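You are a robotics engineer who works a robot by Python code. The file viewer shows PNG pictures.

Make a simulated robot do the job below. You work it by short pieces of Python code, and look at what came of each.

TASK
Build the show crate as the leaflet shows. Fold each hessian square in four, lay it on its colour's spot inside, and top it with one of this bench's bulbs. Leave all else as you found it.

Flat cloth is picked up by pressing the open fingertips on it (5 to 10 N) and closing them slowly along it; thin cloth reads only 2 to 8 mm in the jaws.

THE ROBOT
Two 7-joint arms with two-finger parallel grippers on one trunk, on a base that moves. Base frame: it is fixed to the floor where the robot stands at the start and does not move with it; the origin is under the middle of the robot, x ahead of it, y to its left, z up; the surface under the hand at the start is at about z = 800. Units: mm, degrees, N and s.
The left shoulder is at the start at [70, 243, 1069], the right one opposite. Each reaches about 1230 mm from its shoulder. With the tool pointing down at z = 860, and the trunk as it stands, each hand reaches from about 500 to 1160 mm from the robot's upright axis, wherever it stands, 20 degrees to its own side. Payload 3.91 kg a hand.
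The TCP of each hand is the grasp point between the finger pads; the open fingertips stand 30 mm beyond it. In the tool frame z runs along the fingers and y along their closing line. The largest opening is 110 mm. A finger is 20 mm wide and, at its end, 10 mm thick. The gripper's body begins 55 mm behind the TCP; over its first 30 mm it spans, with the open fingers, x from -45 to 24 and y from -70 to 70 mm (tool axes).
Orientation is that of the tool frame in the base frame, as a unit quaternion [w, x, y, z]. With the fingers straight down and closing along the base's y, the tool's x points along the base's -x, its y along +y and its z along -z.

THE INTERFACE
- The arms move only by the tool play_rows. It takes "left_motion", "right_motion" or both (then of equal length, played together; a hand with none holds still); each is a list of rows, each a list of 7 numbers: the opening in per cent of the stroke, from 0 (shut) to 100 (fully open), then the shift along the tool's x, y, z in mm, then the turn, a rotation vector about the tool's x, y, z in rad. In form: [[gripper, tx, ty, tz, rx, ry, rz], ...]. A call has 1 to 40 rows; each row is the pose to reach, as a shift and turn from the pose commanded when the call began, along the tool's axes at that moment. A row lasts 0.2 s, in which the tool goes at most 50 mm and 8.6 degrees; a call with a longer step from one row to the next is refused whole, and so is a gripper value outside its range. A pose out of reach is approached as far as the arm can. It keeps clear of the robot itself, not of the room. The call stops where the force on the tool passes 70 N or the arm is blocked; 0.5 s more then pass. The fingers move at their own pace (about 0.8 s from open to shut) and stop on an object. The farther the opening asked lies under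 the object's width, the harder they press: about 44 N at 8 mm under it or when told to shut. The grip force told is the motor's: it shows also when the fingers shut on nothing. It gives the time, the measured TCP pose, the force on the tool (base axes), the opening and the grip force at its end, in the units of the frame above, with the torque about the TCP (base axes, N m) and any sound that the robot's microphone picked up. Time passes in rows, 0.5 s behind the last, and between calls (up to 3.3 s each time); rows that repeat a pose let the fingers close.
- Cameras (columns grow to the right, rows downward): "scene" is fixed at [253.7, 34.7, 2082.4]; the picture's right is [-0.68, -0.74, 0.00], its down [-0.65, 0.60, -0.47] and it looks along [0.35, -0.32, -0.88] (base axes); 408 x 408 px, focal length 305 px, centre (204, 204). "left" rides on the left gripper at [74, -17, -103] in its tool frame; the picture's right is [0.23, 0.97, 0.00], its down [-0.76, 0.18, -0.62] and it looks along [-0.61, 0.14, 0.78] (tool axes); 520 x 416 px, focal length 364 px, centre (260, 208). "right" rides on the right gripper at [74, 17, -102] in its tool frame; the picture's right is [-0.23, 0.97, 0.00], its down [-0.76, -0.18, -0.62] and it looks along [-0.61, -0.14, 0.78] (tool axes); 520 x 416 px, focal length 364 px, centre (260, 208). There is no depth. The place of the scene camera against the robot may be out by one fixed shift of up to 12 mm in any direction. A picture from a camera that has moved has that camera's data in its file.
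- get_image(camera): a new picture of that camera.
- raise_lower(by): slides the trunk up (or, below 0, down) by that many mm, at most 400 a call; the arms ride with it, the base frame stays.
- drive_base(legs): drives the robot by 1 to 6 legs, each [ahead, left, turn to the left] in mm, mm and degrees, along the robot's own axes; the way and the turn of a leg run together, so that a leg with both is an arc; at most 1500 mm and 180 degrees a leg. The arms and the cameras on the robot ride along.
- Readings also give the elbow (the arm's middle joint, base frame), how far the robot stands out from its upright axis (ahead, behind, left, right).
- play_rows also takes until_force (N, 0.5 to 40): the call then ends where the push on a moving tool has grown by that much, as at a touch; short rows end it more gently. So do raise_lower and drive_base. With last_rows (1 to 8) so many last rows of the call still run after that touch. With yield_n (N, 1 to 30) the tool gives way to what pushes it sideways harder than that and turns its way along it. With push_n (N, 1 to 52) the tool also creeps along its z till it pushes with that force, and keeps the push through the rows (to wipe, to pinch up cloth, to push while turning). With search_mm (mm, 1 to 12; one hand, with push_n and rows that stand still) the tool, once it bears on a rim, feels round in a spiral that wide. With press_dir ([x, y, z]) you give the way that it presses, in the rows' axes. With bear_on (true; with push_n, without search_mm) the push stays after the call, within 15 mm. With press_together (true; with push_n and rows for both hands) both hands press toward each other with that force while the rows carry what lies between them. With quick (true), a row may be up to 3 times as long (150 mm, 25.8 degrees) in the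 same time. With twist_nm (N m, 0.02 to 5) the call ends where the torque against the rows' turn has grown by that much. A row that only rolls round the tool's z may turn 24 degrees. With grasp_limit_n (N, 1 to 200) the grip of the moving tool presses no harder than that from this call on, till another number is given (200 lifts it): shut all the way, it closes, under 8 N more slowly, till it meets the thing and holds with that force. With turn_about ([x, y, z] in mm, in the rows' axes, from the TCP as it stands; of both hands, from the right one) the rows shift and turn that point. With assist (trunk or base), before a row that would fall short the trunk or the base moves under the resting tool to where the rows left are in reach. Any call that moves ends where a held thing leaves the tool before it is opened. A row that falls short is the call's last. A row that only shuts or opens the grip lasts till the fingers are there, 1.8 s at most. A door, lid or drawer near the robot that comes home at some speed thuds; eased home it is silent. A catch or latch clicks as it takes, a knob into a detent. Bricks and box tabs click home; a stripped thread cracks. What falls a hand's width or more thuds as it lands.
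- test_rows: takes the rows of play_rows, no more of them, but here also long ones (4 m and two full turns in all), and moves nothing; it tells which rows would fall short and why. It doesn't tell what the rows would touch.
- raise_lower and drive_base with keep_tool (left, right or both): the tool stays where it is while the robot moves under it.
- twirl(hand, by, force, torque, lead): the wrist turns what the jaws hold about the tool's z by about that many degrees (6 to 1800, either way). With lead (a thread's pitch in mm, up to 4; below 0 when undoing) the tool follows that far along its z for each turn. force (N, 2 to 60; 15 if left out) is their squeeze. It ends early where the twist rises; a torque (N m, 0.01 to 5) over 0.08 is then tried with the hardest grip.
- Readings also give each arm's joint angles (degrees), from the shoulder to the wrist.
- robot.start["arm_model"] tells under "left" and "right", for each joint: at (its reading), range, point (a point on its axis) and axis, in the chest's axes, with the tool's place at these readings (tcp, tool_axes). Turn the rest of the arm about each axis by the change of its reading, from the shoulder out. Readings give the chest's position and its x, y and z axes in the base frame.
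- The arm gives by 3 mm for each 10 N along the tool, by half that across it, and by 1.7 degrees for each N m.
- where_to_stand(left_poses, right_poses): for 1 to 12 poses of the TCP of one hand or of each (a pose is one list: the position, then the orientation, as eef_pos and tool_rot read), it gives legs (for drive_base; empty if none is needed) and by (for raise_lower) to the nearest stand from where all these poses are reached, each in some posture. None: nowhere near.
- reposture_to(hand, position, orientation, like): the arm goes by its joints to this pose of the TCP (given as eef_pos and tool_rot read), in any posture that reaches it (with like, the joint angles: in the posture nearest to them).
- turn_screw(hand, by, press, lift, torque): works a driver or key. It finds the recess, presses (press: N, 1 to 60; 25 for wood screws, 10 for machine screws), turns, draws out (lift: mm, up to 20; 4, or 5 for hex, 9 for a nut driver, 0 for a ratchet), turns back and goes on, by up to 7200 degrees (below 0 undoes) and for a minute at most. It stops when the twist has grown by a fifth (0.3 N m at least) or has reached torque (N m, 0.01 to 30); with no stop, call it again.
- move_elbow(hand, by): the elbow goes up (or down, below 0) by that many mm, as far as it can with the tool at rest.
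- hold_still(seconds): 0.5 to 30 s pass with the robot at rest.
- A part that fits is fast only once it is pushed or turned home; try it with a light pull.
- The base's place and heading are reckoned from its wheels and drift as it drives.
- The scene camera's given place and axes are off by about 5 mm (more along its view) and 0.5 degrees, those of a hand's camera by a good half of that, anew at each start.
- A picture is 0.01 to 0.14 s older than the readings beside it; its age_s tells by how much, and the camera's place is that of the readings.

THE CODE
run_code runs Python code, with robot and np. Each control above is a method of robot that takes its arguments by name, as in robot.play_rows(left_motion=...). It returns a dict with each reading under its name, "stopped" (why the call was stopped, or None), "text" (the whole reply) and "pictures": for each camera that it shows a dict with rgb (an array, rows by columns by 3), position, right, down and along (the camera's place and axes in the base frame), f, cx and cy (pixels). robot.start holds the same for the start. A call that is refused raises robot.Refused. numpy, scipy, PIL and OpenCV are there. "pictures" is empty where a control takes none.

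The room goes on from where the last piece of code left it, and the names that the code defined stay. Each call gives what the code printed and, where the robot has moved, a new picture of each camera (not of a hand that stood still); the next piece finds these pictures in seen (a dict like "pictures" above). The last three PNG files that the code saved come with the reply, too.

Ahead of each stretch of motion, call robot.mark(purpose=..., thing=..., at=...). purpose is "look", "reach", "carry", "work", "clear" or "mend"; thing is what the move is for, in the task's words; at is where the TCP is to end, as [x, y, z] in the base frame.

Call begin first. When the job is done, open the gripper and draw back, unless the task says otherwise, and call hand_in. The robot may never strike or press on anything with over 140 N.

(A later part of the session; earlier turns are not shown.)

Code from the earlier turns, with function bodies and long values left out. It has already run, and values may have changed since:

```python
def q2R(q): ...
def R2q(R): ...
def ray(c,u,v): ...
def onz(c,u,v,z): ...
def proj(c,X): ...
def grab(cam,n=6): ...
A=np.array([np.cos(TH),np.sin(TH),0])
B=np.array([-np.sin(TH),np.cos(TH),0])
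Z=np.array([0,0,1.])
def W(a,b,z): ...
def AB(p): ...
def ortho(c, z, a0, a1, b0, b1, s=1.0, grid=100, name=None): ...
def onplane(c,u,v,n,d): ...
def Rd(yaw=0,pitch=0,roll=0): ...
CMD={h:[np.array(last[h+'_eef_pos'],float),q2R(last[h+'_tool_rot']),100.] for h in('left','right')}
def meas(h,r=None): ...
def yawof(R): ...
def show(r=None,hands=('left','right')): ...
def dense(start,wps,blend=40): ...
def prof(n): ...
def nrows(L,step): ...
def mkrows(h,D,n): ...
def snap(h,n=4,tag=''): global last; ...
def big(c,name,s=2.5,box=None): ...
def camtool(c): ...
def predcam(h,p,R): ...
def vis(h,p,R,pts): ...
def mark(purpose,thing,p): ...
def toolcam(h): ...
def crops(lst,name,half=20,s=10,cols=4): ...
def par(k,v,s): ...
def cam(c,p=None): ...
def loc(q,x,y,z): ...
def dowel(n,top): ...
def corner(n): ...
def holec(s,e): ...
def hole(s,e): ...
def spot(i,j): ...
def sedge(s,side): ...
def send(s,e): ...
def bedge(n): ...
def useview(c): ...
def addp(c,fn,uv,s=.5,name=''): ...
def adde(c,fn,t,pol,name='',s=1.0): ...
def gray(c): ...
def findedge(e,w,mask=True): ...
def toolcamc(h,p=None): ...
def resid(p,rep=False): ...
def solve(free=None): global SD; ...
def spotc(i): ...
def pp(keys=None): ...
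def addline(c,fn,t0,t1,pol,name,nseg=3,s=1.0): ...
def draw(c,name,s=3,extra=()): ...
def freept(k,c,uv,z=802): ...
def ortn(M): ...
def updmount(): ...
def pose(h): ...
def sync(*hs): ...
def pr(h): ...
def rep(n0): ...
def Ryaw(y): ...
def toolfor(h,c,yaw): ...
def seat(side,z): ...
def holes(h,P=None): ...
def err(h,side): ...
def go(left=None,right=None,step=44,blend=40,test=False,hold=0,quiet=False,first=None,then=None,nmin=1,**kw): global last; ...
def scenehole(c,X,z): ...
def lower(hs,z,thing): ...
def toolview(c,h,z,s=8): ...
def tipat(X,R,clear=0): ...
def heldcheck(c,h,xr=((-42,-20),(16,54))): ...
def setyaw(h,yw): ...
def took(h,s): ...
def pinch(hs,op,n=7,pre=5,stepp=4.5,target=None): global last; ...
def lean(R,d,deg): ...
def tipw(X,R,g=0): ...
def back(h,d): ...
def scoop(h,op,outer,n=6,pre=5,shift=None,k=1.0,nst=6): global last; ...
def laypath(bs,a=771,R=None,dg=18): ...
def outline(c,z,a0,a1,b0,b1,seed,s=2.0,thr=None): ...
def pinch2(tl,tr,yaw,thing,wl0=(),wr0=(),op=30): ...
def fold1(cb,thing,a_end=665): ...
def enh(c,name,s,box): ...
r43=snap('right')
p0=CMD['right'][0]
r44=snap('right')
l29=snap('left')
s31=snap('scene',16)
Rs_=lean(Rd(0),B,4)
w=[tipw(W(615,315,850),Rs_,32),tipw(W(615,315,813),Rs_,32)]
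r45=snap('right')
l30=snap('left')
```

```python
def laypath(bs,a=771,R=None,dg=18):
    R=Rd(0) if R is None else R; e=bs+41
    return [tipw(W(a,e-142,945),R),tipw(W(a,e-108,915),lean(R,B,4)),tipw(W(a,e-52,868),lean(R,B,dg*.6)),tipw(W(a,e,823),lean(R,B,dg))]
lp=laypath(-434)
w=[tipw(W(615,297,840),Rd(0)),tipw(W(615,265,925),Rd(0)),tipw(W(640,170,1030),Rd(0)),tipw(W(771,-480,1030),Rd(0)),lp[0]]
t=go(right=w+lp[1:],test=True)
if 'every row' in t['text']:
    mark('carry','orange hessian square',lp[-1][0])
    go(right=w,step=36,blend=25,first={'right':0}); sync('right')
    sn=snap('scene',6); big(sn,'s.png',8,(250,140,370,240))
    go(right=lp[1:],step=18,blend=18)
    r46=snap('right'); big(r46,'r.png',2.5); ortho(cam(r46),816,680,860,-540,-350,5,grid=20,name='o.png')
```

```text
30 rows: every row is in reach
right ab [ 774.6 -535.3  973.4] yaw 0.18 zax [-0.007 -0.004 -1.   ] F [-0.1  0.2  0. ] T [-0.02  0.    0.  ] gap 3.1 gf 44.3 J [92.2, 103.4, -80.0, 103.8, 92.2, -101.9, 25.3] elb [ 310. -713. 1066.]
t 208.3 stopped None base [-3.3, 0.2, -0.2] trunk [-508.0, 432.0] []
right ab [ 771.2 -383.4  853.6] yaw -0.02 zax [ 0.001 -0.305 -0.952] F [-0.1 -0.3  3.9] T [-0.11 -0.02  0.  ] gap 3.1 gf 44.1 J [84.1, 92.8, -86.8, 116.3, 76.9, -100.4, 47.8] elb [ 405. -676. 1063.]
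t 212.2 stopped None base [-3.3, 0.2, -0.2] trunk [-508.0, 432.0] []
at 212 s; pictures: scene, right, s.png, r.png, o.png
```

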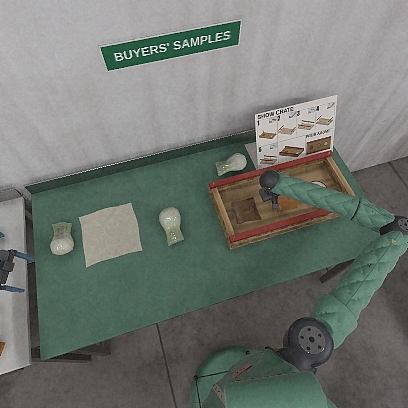

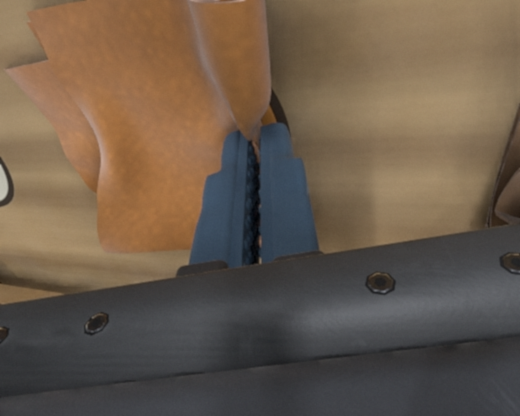

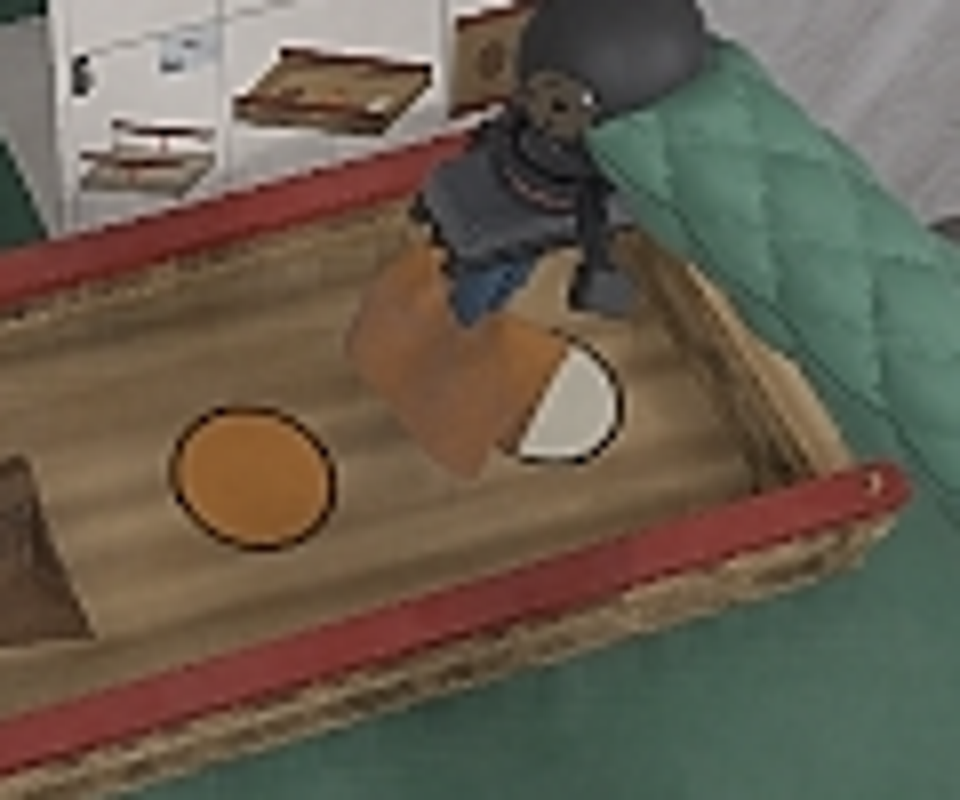

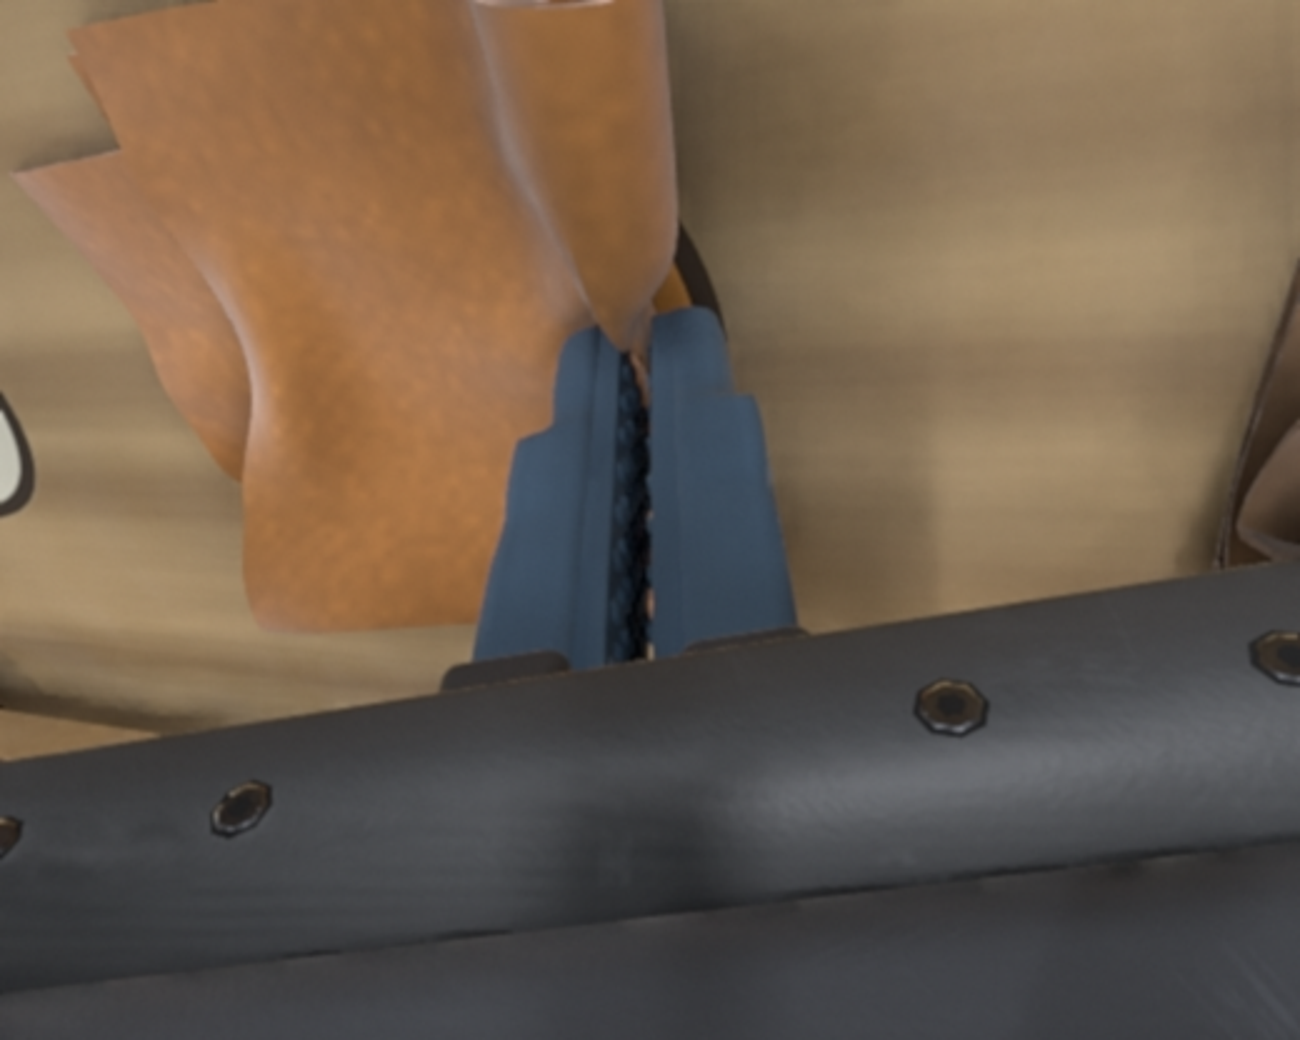

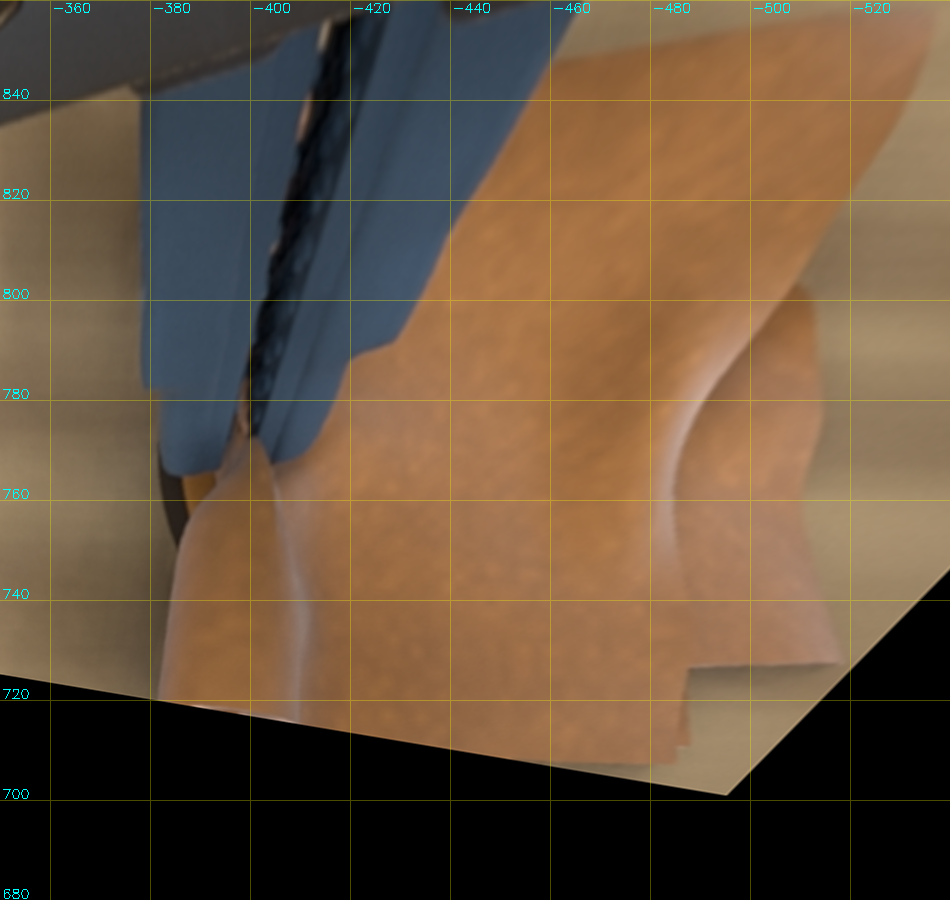

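```python
sync('right')
w=[(back('right',55)+4*B,None,45),(W(715,-450,960),Rd(0),60)]
mark('clear','orange hessian square',w[-1][0])
go(right=w,first={'right':24},step=32,blend=20)
r47=snap('right'); s32=snap('scene',10); ortho(cam(r47),816,680,860,-540,-350,6,grid=20,name='o.png'); big(r47,'r.png',2.5); big(s32,'s.png',10,(225,165,335,245))
```

```text
right ab [ 715.5 -450.4  958.3] yaw 0.04 zax [ 0.001 -0.006 -1.   ] F [ 0.3  0.4 -0.1] T [-0.04  0.05 -0.01] gap 66.3 gf 0.1 J [93.4, 105.3, -82.0, 117.1, 93.9, -100.2, 36.9] elb [ 293. -718. 1061.]
t 214.7 stopped None base [-3.3, 0.2, -0.2] trunk [-508.0, 432.0] []
at 215 s; pictures: scene, right, o.png, r.png, s.png
```

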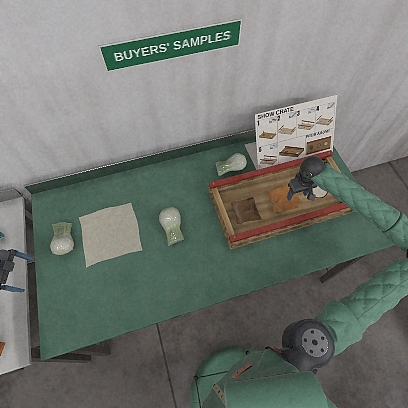

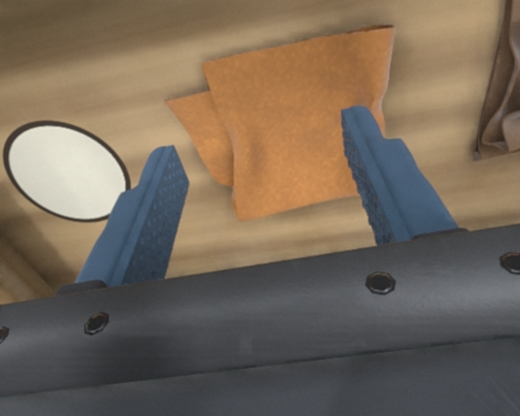

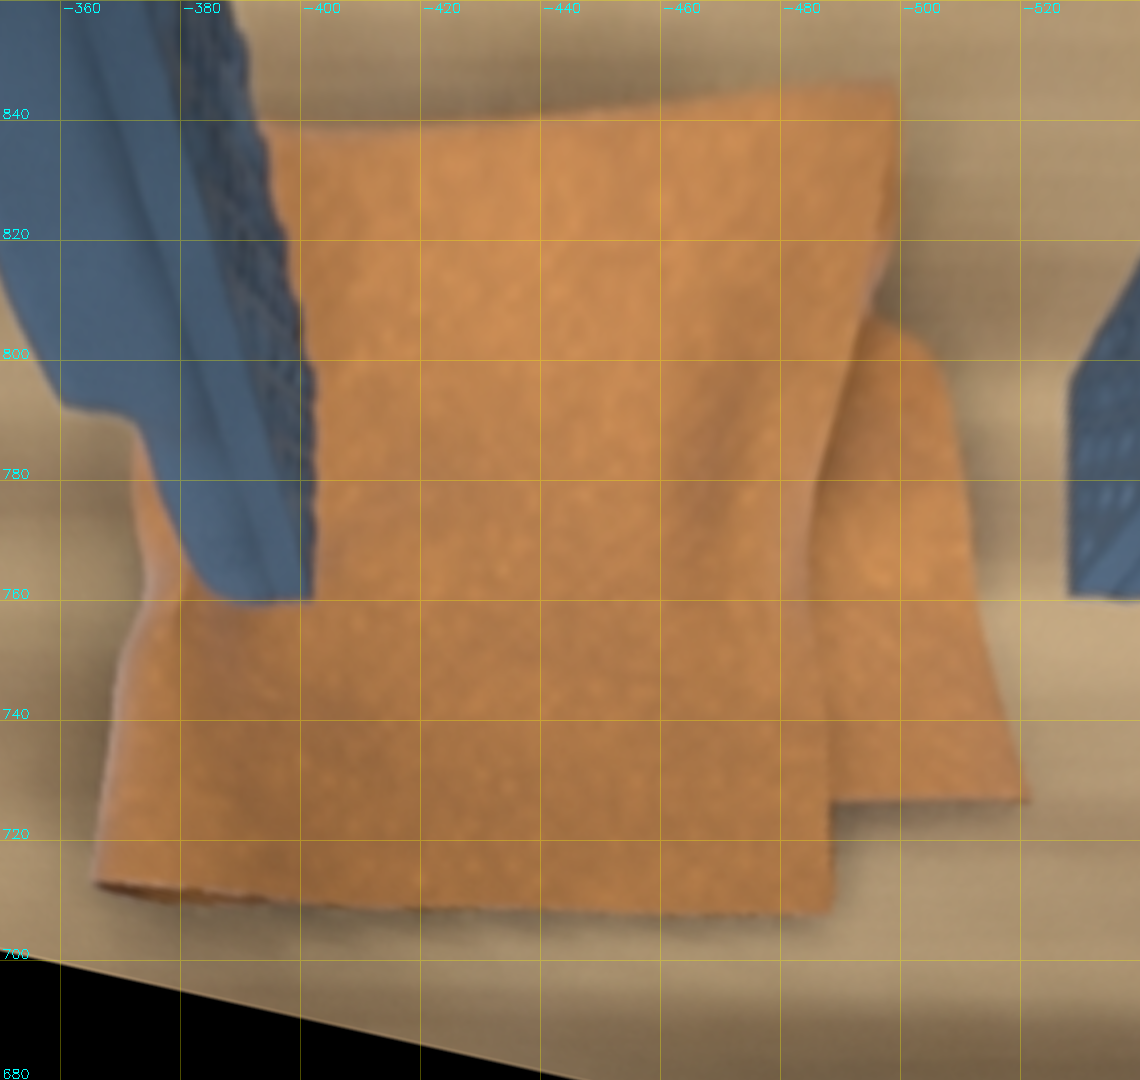

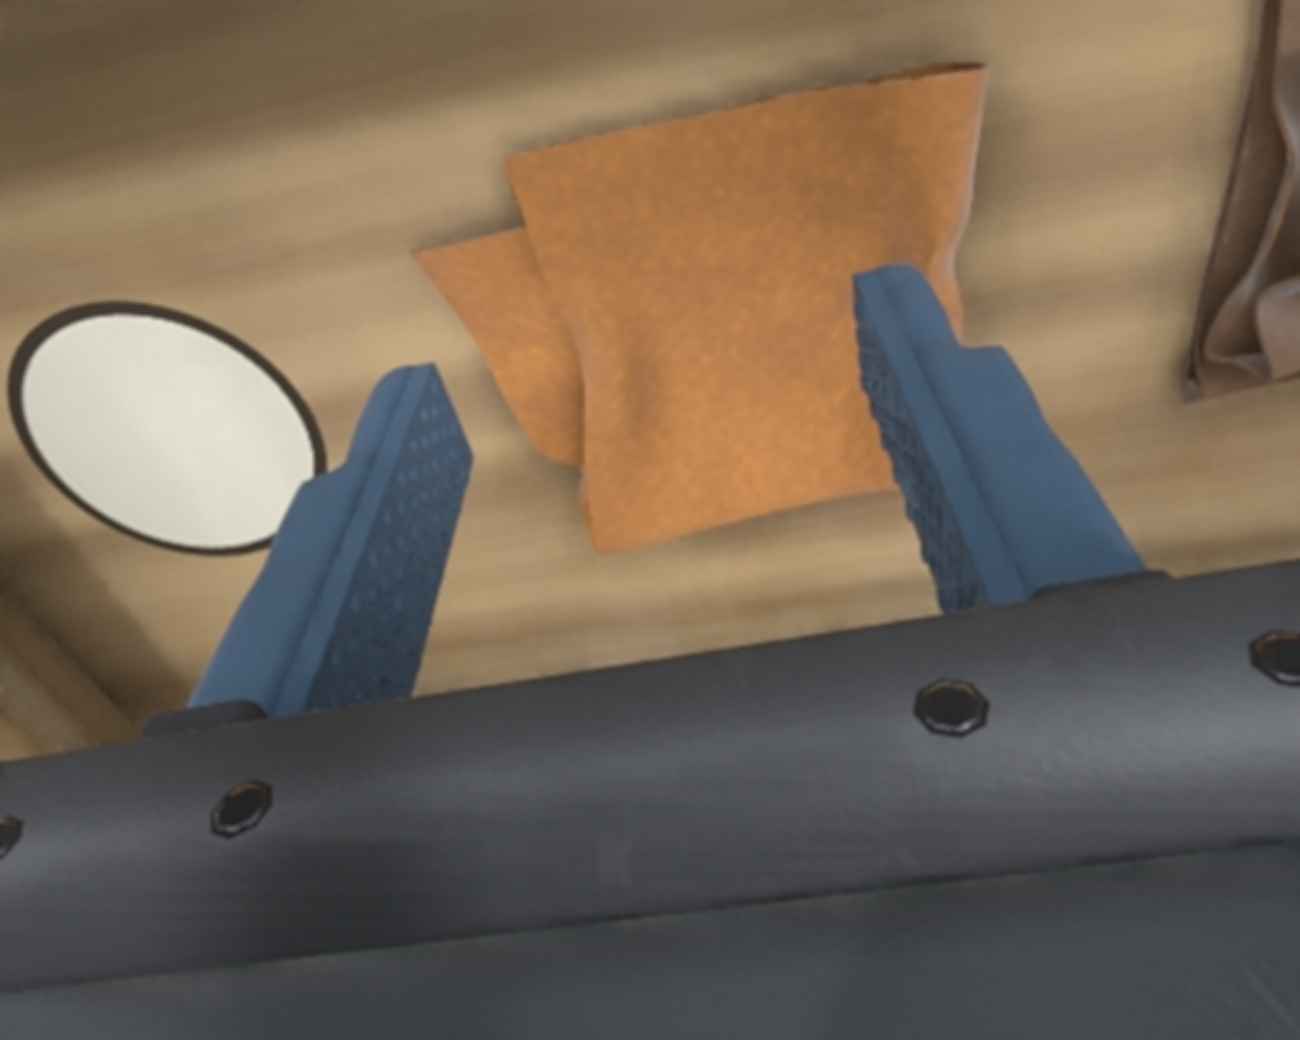

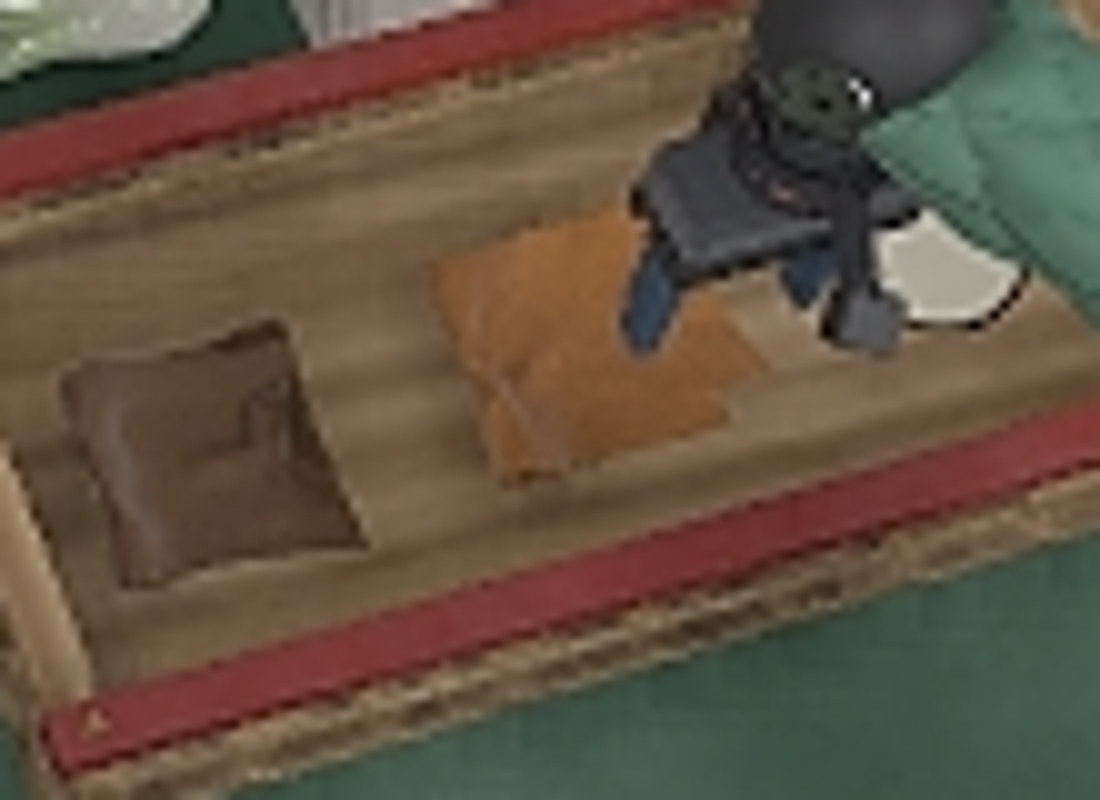

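```python
sync('right')
w=[tipw(W(742,-513,850),Rd(0),0),tipw(W(742,-513,818),Rd(0),0)]
mark('mend','orange hessian square',W(732,-496,843))
go(right=w,step=32,blend=15)
p,R=pose('right'); d0=R.T@(W(742,-513,0)-p); d0[2]=0; d=R.T@W(-10,18,0)
rows=[[0,d0[0],d0[1],0,0,0,0]]*4+[[0,d0[0]+d[0]*t,d0[1]+d[1]*t,0,0,0,0] for t in np.linspace(0,1,7)[1:]]
r=robot.play_rows(right_motion=[[float(x) for x in q] for q in rows],push_n=3); last=r; sync('right'); show(r,('right',))
r48=snap('right'); big(r48,'r.png',2.5)
```

```text
right ab [ 740.8 -512.7  848.5] yaw -0.29 zax [-0.003  0.003 -1.   ] F [-0.1  0.4  0.2] T [-0.04 -0.01  0.  ] gap 0.0 gf 33.6 J [89.5, 107.0, -91.6, 110.6, 89.6, -87.7, 28.8] elb [ 277. -720. 1062.]
t 216.5 stopped None base [-3.3, 0.2, -0.2] trunk [-508.0, 432.0] []
right ab [ 735.8 -498.3  843.8] yaw -0.29 zax [-0.003  0.003 -1.   ] F [ 0.1 -0.6  2.6] T [-0.03 -0.01 -0.01] gap 0.0 gf 33.7 J [88.6, 106.8, -91.5, 112.1, 89.4, -86.9, 30.6] elb [ 281. -720. 1064.]
t 219.0 stopped None base [-3.3, 0.2, -0.2] trunk [-508.0, 432.0] []
at 219 s; pictures: scene, right, r.png
```

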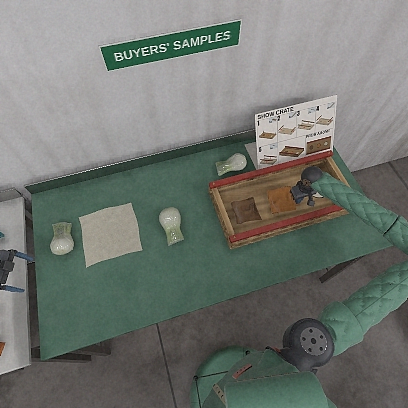

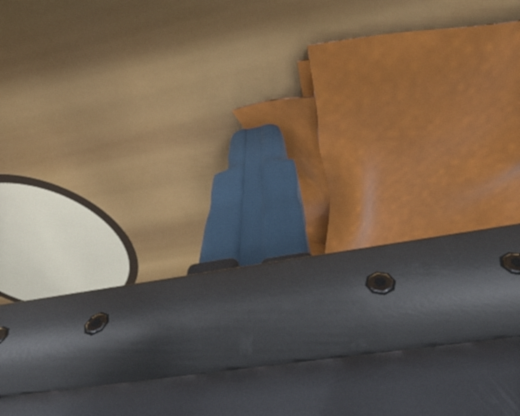

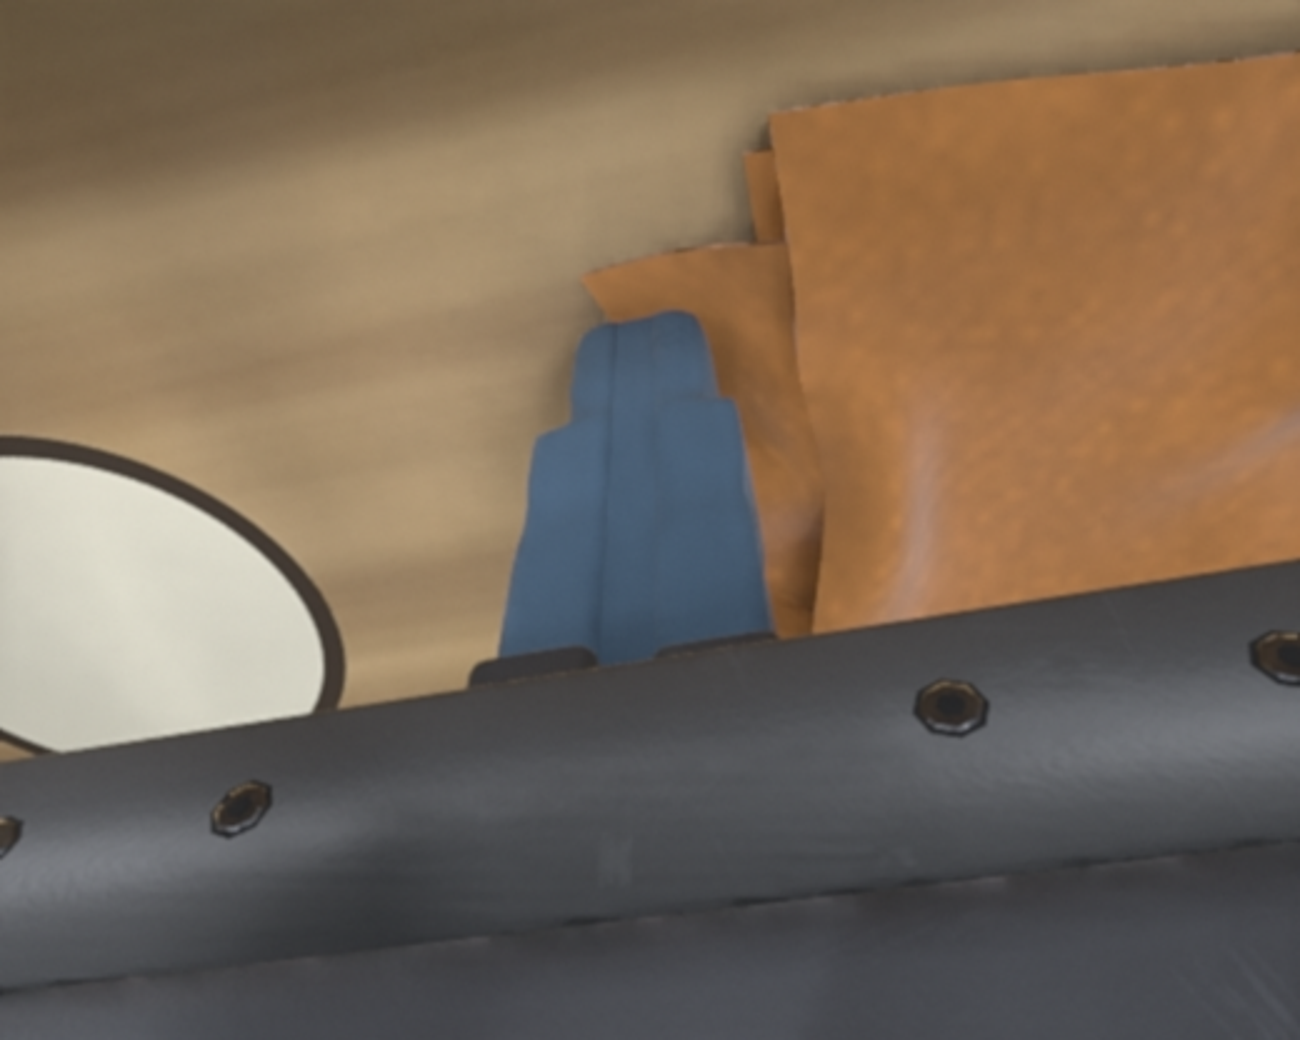

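```python
for nm,uv,z in(('L3',(583,275),814),('L1',(745,153),813.5),('L4',(770,114),817)): print(nm,AB(onz(cam(r48),uv[0]/2.5,uv[1]/2.5,z)).round(1))
s33=snap('scene',12); ortho(cam(s33),816,660,880,-560,-160,3.5,grid=20,name='o.png');
```

```text
L3 [ 717.1 -504.3  814. ]
L1 [ 705.  -477.2  813.5]
L4 [ 699.7 -473.2  817. ]
at 219 s; pictures: o.png
```

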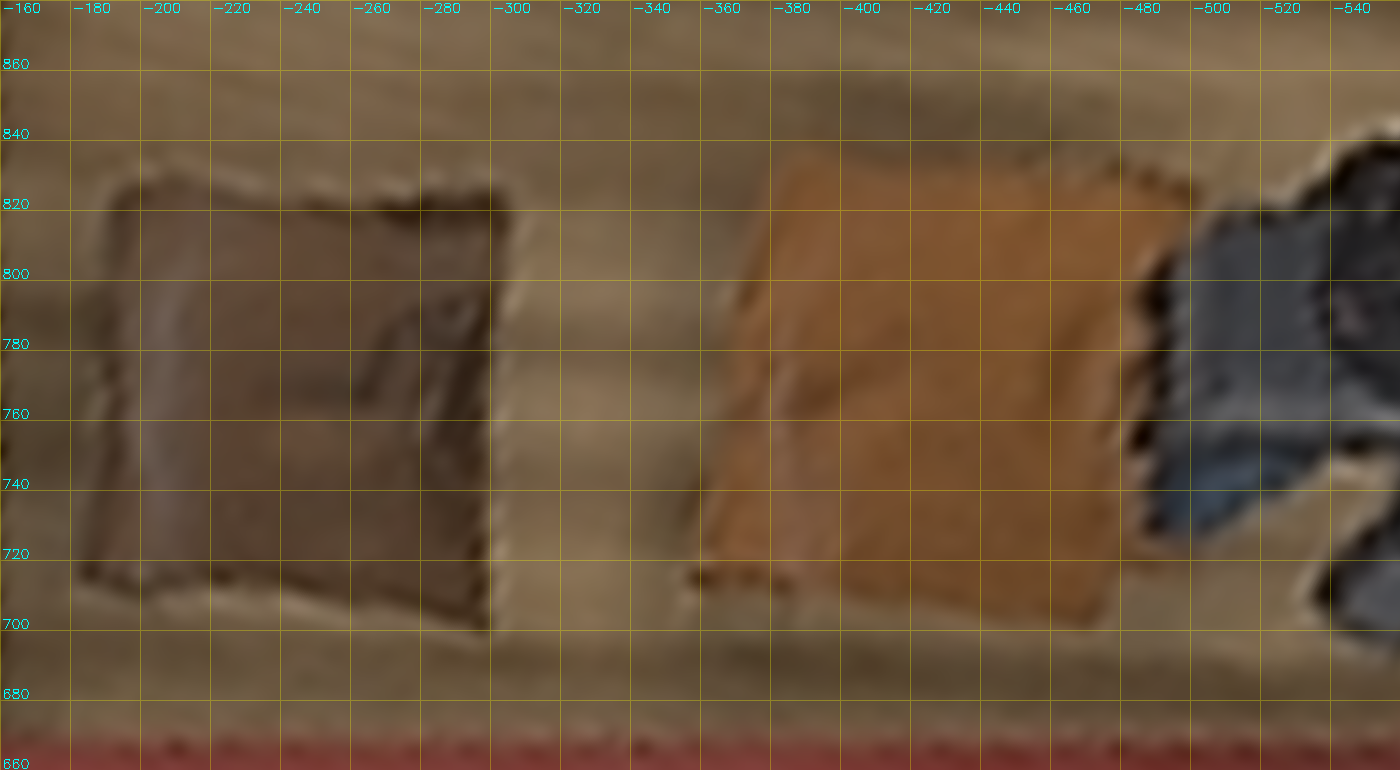

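```python
yw=25.6; ly=-np.sin(np.radians(yw))*A+np.cos(np.radians(yw))*B
Rn=lean(Rd(yw),-ly,2); c0=W(714,-476.5,0)
p0=CMD['right'][0]
w=[(p0+Z*22,None,10),tipw(c0+Z*838,Rn,42),tipw(c0+Z*821,Rn,42)]
mark('mend','orange hessian square',c0+Z*844+ly*9)
go(right=w,step=24,blend=8)
r49=snap('right'); big(r49,'q.png',2)
p,R=pose('right'); d0=R.T@(c0-(p+R@np.array([0,0,30.]))*np.array([1,1,0])); d0[2]=0
rows=[[42,d0[0],d0[1],0,0,0,0]]*5+[[42-k*5.6,d0[0],d0[1]+k*3.08,0,0,0,0] for k in(1,2,3,3)]
r=robot.play_rows(right_motion=[[float(x) for x in q] for q in rows],push_n=4); last=r; CMD['right'][2]=42-16.8; sync('right'); show(r,('right',))
r50=snap('right'); big(r50,'r.png',2.5)
```

```text
right ab [ 714.1 -477.4  849.3] yaw 25.69 zax [-0.014  0.029 -0.999] F [-0.1  0.2  0. ] T [-0.01 -0.   -0.01] gap 44.9 gf 0.0 J [88.8, 107.9, -91.2, 115.6, 91.0, -87.2, 6.9] elb [ 269. -722. 1065.]
t 221.5 stopped None base [-3.3, 0.2, -0.2] trunk [-508.0, 432.0] []
right ab [ 710.4 -468.7  844.7] yaw 25.69 zax [-0.013  0.032 -0.999] F [-0.7 -0.8  5.6] T [ 0.03 -0.02  0.  ] gap 27.3 gf 0.2 J [88.2, 107.8, -91.3, 116.5, 91.0, -86.3, 8.0] elb [ 271. -722. 1066.]
t 223.9 stopped None base [-3.3, 0.2, -0.2] trunk [-508.0, 432.0] []
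at 224 s; pictures: scene, right, q.png, r.png
```

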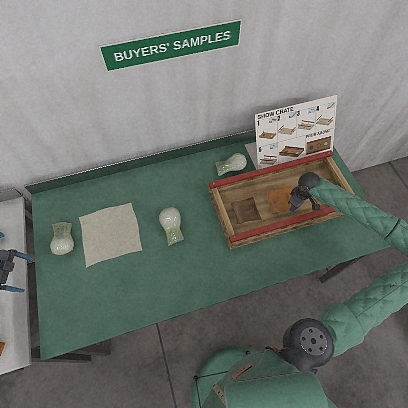

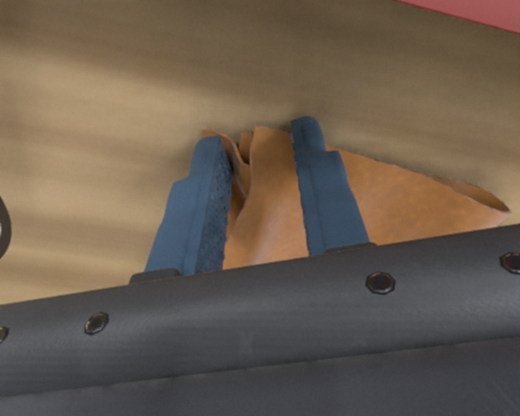

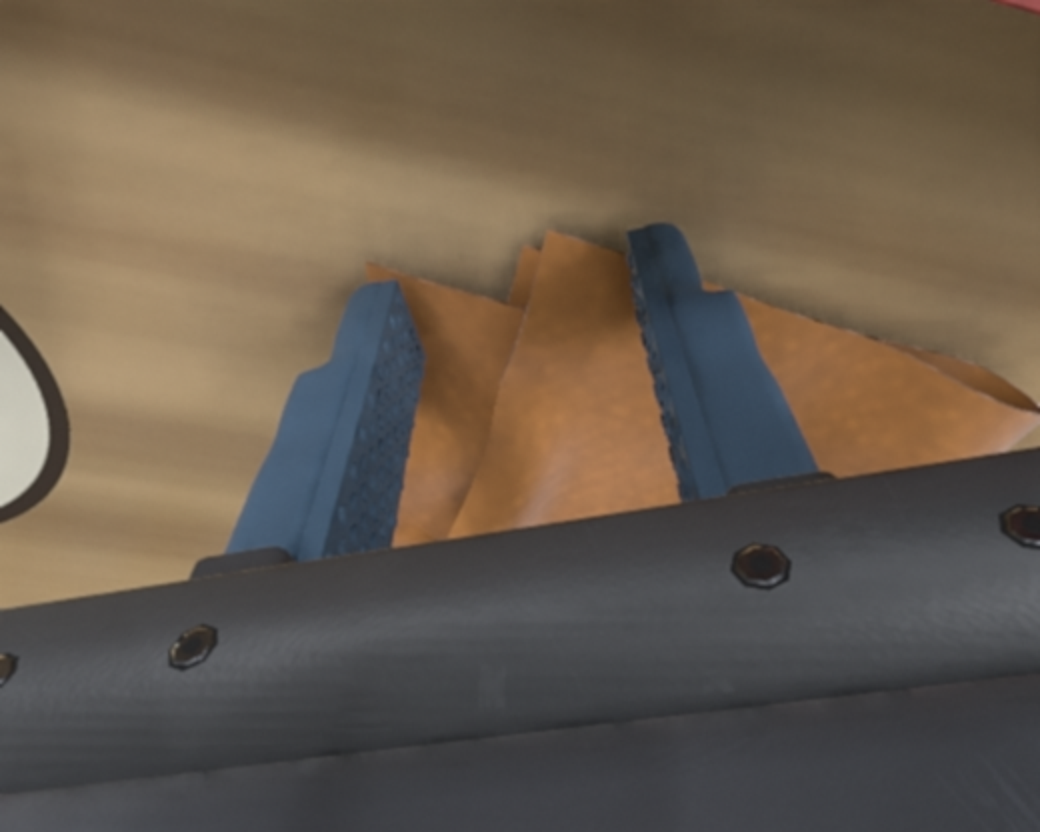

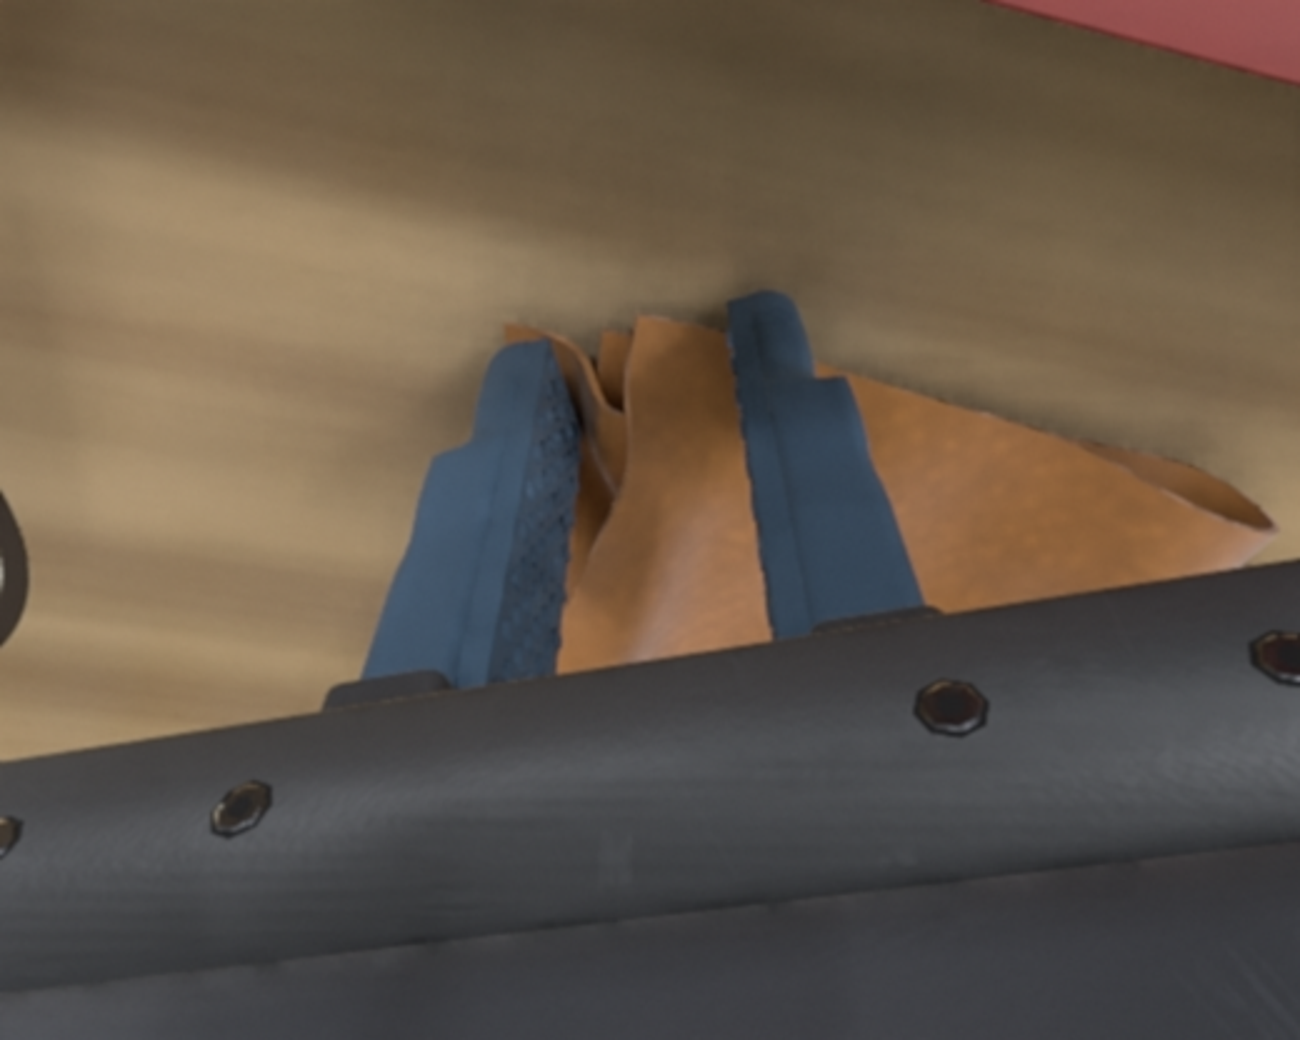

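```python
pr('left'); pr('right')
```

```text
left [700.3  688.35 984.5 ] yaw -107.88 z [ -7.25 -22.27]
right [ 710.43 -468.67  844.7 ] yaw 25.66 z [-0.83  1.89]
at 224 s; pictures: none, as the robot has not moved
```

```python
sync()
p=CMD['right'][0]
tgt=W(690,-440,990)
mark('clear','orange hessian square',tgt)
go(right=[(p+Z*45,None,None),(tgt,Rd(25),30)],step=30,blend=20)
c=snap('right',4); ortho(cam(c),820,620,930,-560,-140,2,grid=50,name='o.png')
sn=snap('scene',4); ortho(cam(sn),805,420,1180,-800,760,0.7,grid=100,name='s.png')
```

```text
right ab [ 689.7 -439.5  989.1] yaw 25.23 zax [ 0.006  0.001 -1.   ] F [ 0.2  0.1 -0.1] T [-0.    0.03 -0.01] gap 33.1 gf 0.1 J [93.5, 106.5, -78.2, 120.1, 96.4, -102.9, 14.1] elb [ 282. -719. 1063.]
t 226.2 stopped None base [-3.3, 0.2, -0.2] trunk [-508.0, 432.0] []
at 226 s; pictures: scene, right, o.png, s.png
```

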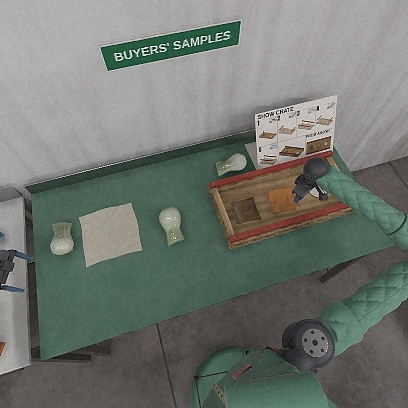

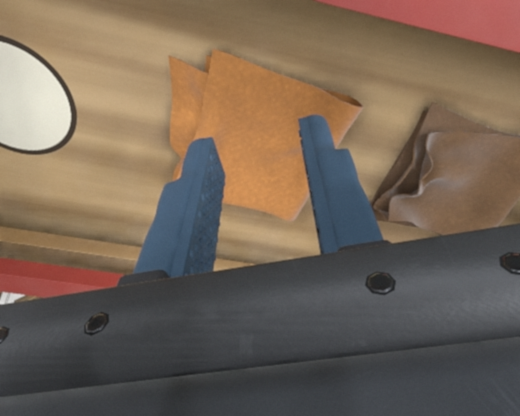

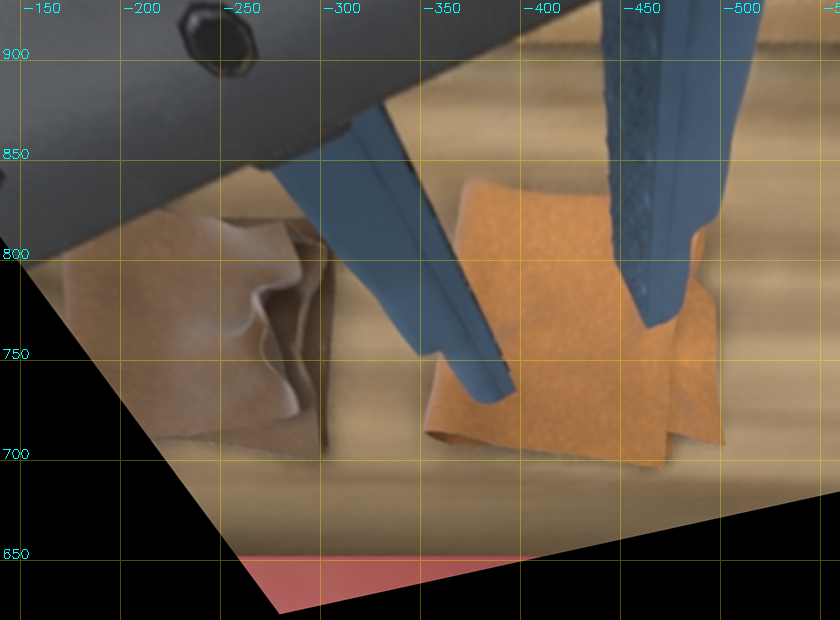

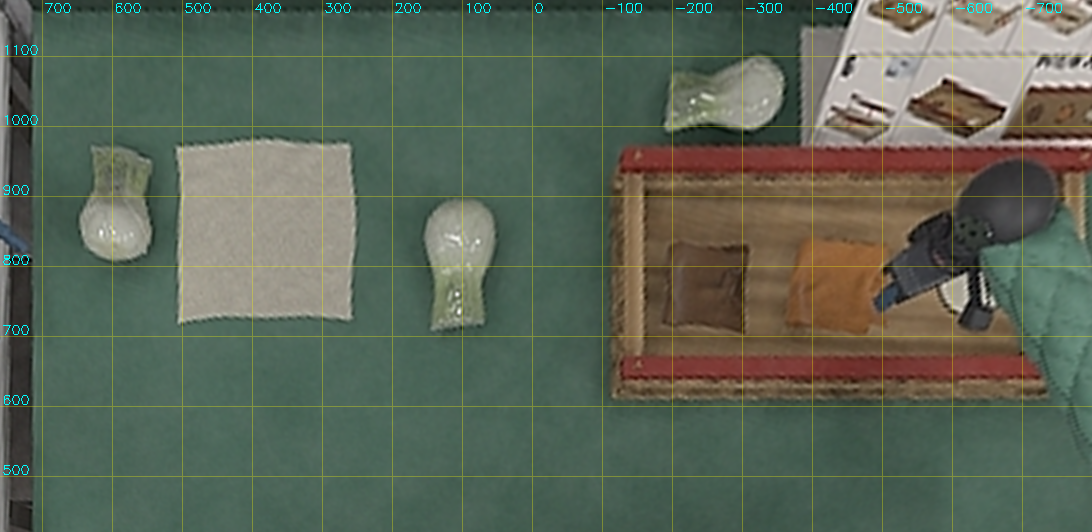

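```python
r=pinch2(W(852,462,836),W(853,302,836),90,'white hessian square',wr0=[(W(800,170,985),Rd(80),30)],wl0=[(W(820,510,965),Rd(-92,5),30)])
sn=snap('scene',4); big(sn,'s.png',6,(40,170,200,310))
```

```text
22 rows: every row is in reach
left ab [851.2 463.4 835. ] yaw -90.32 zax [-0.002  0.001 -1.   ] F [-0.  -0.2  0.3] T [0.03 0.01 0.  ] gap 33.1 gf 0.0 J [92.5, 20.6, -97.7, 68.0, 94.3, -84.2, -68.3] elb [ 365.  611. 1082.]
right ab [854.7 301.4 833.8] yaw 89.52 zax [-0.002  0.001 -1.   ] F [0.1 0.4 0.1] T [-0.03  0.02  0.  ] gap 33.1 gf 0.0 J [85.4, 28.3, -85.9, 81.9, 85.2, -91.0, -11.1] elb [ 706. -185. 1027.]
t 231.8 stopped None base [-3.3, 0.2, -0.2] trunk [-508.0, 432.0] []
left ab [852.4 462.1 831.7] yaw -90.07 zax [ 0.001  0.002 -1.   ] F [0.3 0.8 2.6] T [0.06 0.02 0.  ] gap 15.2 gf 0.2 J [92.1, 20.5, -97.4, 67.9, 93.8, -84.1, -68.0] elb [ 366.  609. 1078.]
right ab [853.  301.9 832. ] yaw 89.84 zax [ 0.001  0.002 -1.   ] F [0.3 1.  1.7] T [ 0.    0.02 -0.01] gap 15.2 gf 1.0 J [85.1, 28.3, -85.7, 82.1, 84.9, -90.9, -11.2] elb [ 706. -185. 1025.]
t 235.0 stopped stopped in row 8 (right hand): the held thing left the tool; the commanded pose is now the measured one base [-3.3, 0.2, -0.2] trunk [-509.0, 431.0] []
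at 235 s; pictures: scene, right, left, s.png
```

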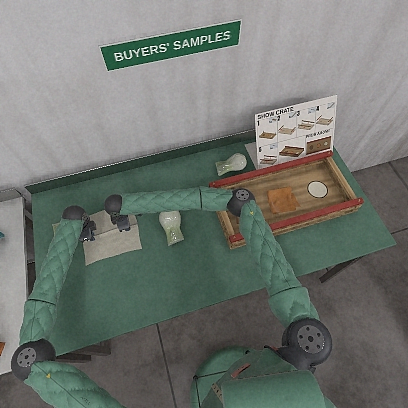

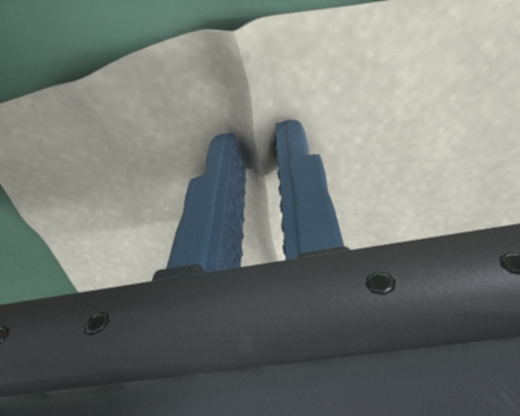

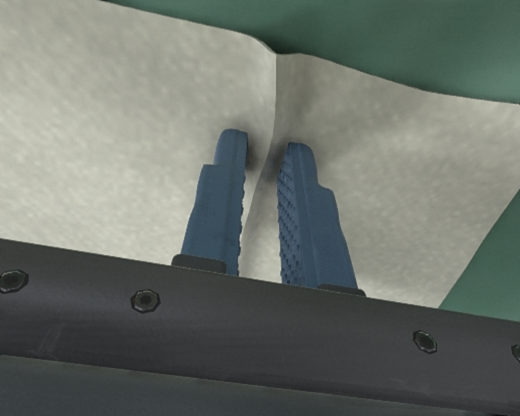

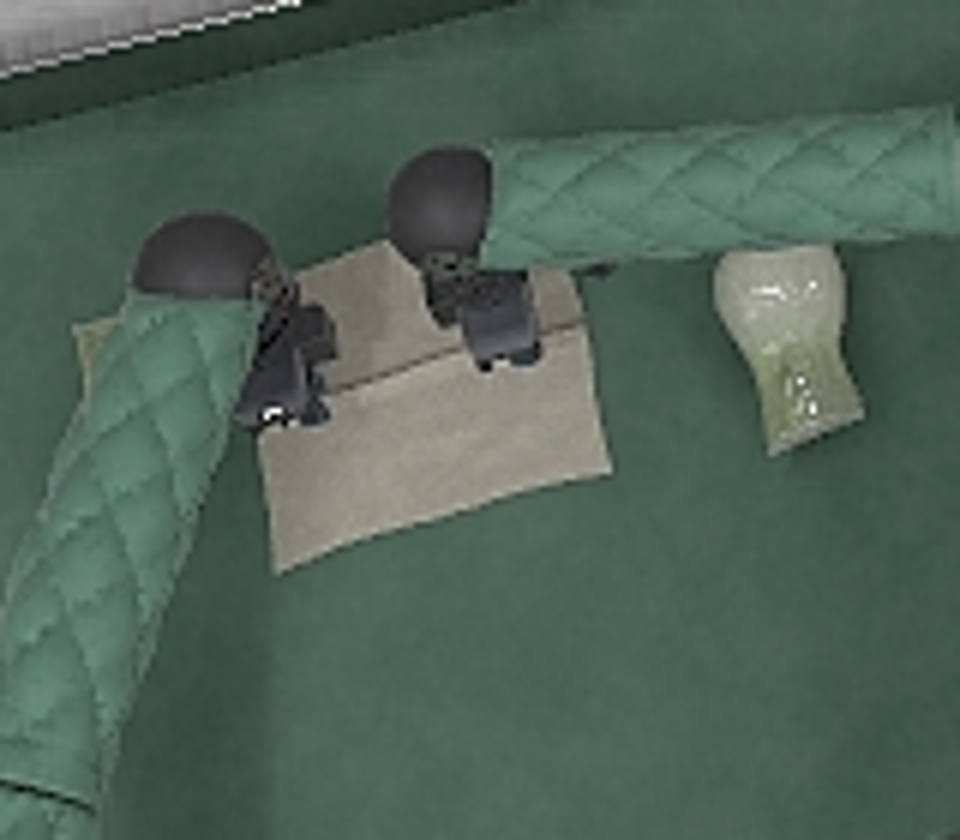

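```python
mark('work','white hessian square',CMD['right'][0])
rows=[[g,0,0,0,0,0,0] for g in (13.5,9,4.5,0,0)]
rows=[[float(x) for x in q] for q in rows]
r=robot.play_rows(left_motion=rows,right_motion=rows,push_n=7); last=r
for h in('left','right'): CMD[h][2]=0
sync(); show(r,('left','right'))
```

```text
left ab [852.4 462.  831.5] yaw -90.00 zax [ 0.001  0.002 -1.   ] F [-0.4 -0.5  6.7] T [0.02 0.04 0.  ] gap 2.0 gf 44.0 J [91.8, 20.4, -97.1, 67.6, 93.5, -84.2, -68.1] elb [ 366.  609. 1076.]
right ab [853.2 301.8 831.9] yaw 89.84 zax [-0.001  0.003 -1.   ] F [-1.2 -1.8  5.3] T [-0.05  0.03 -0.01] gap 2.0 gf 44.5 J [84.9, 28.3, -85.5, 81.9, 84.8, -90.9, -11.4] elb [ 706. -185. 1023.]
t 241.1 stopped None base [-3.3, 0.2, -0.2] trunk [-509.0, 431.0] []
at 241 s; pictures: scene, right, left
```

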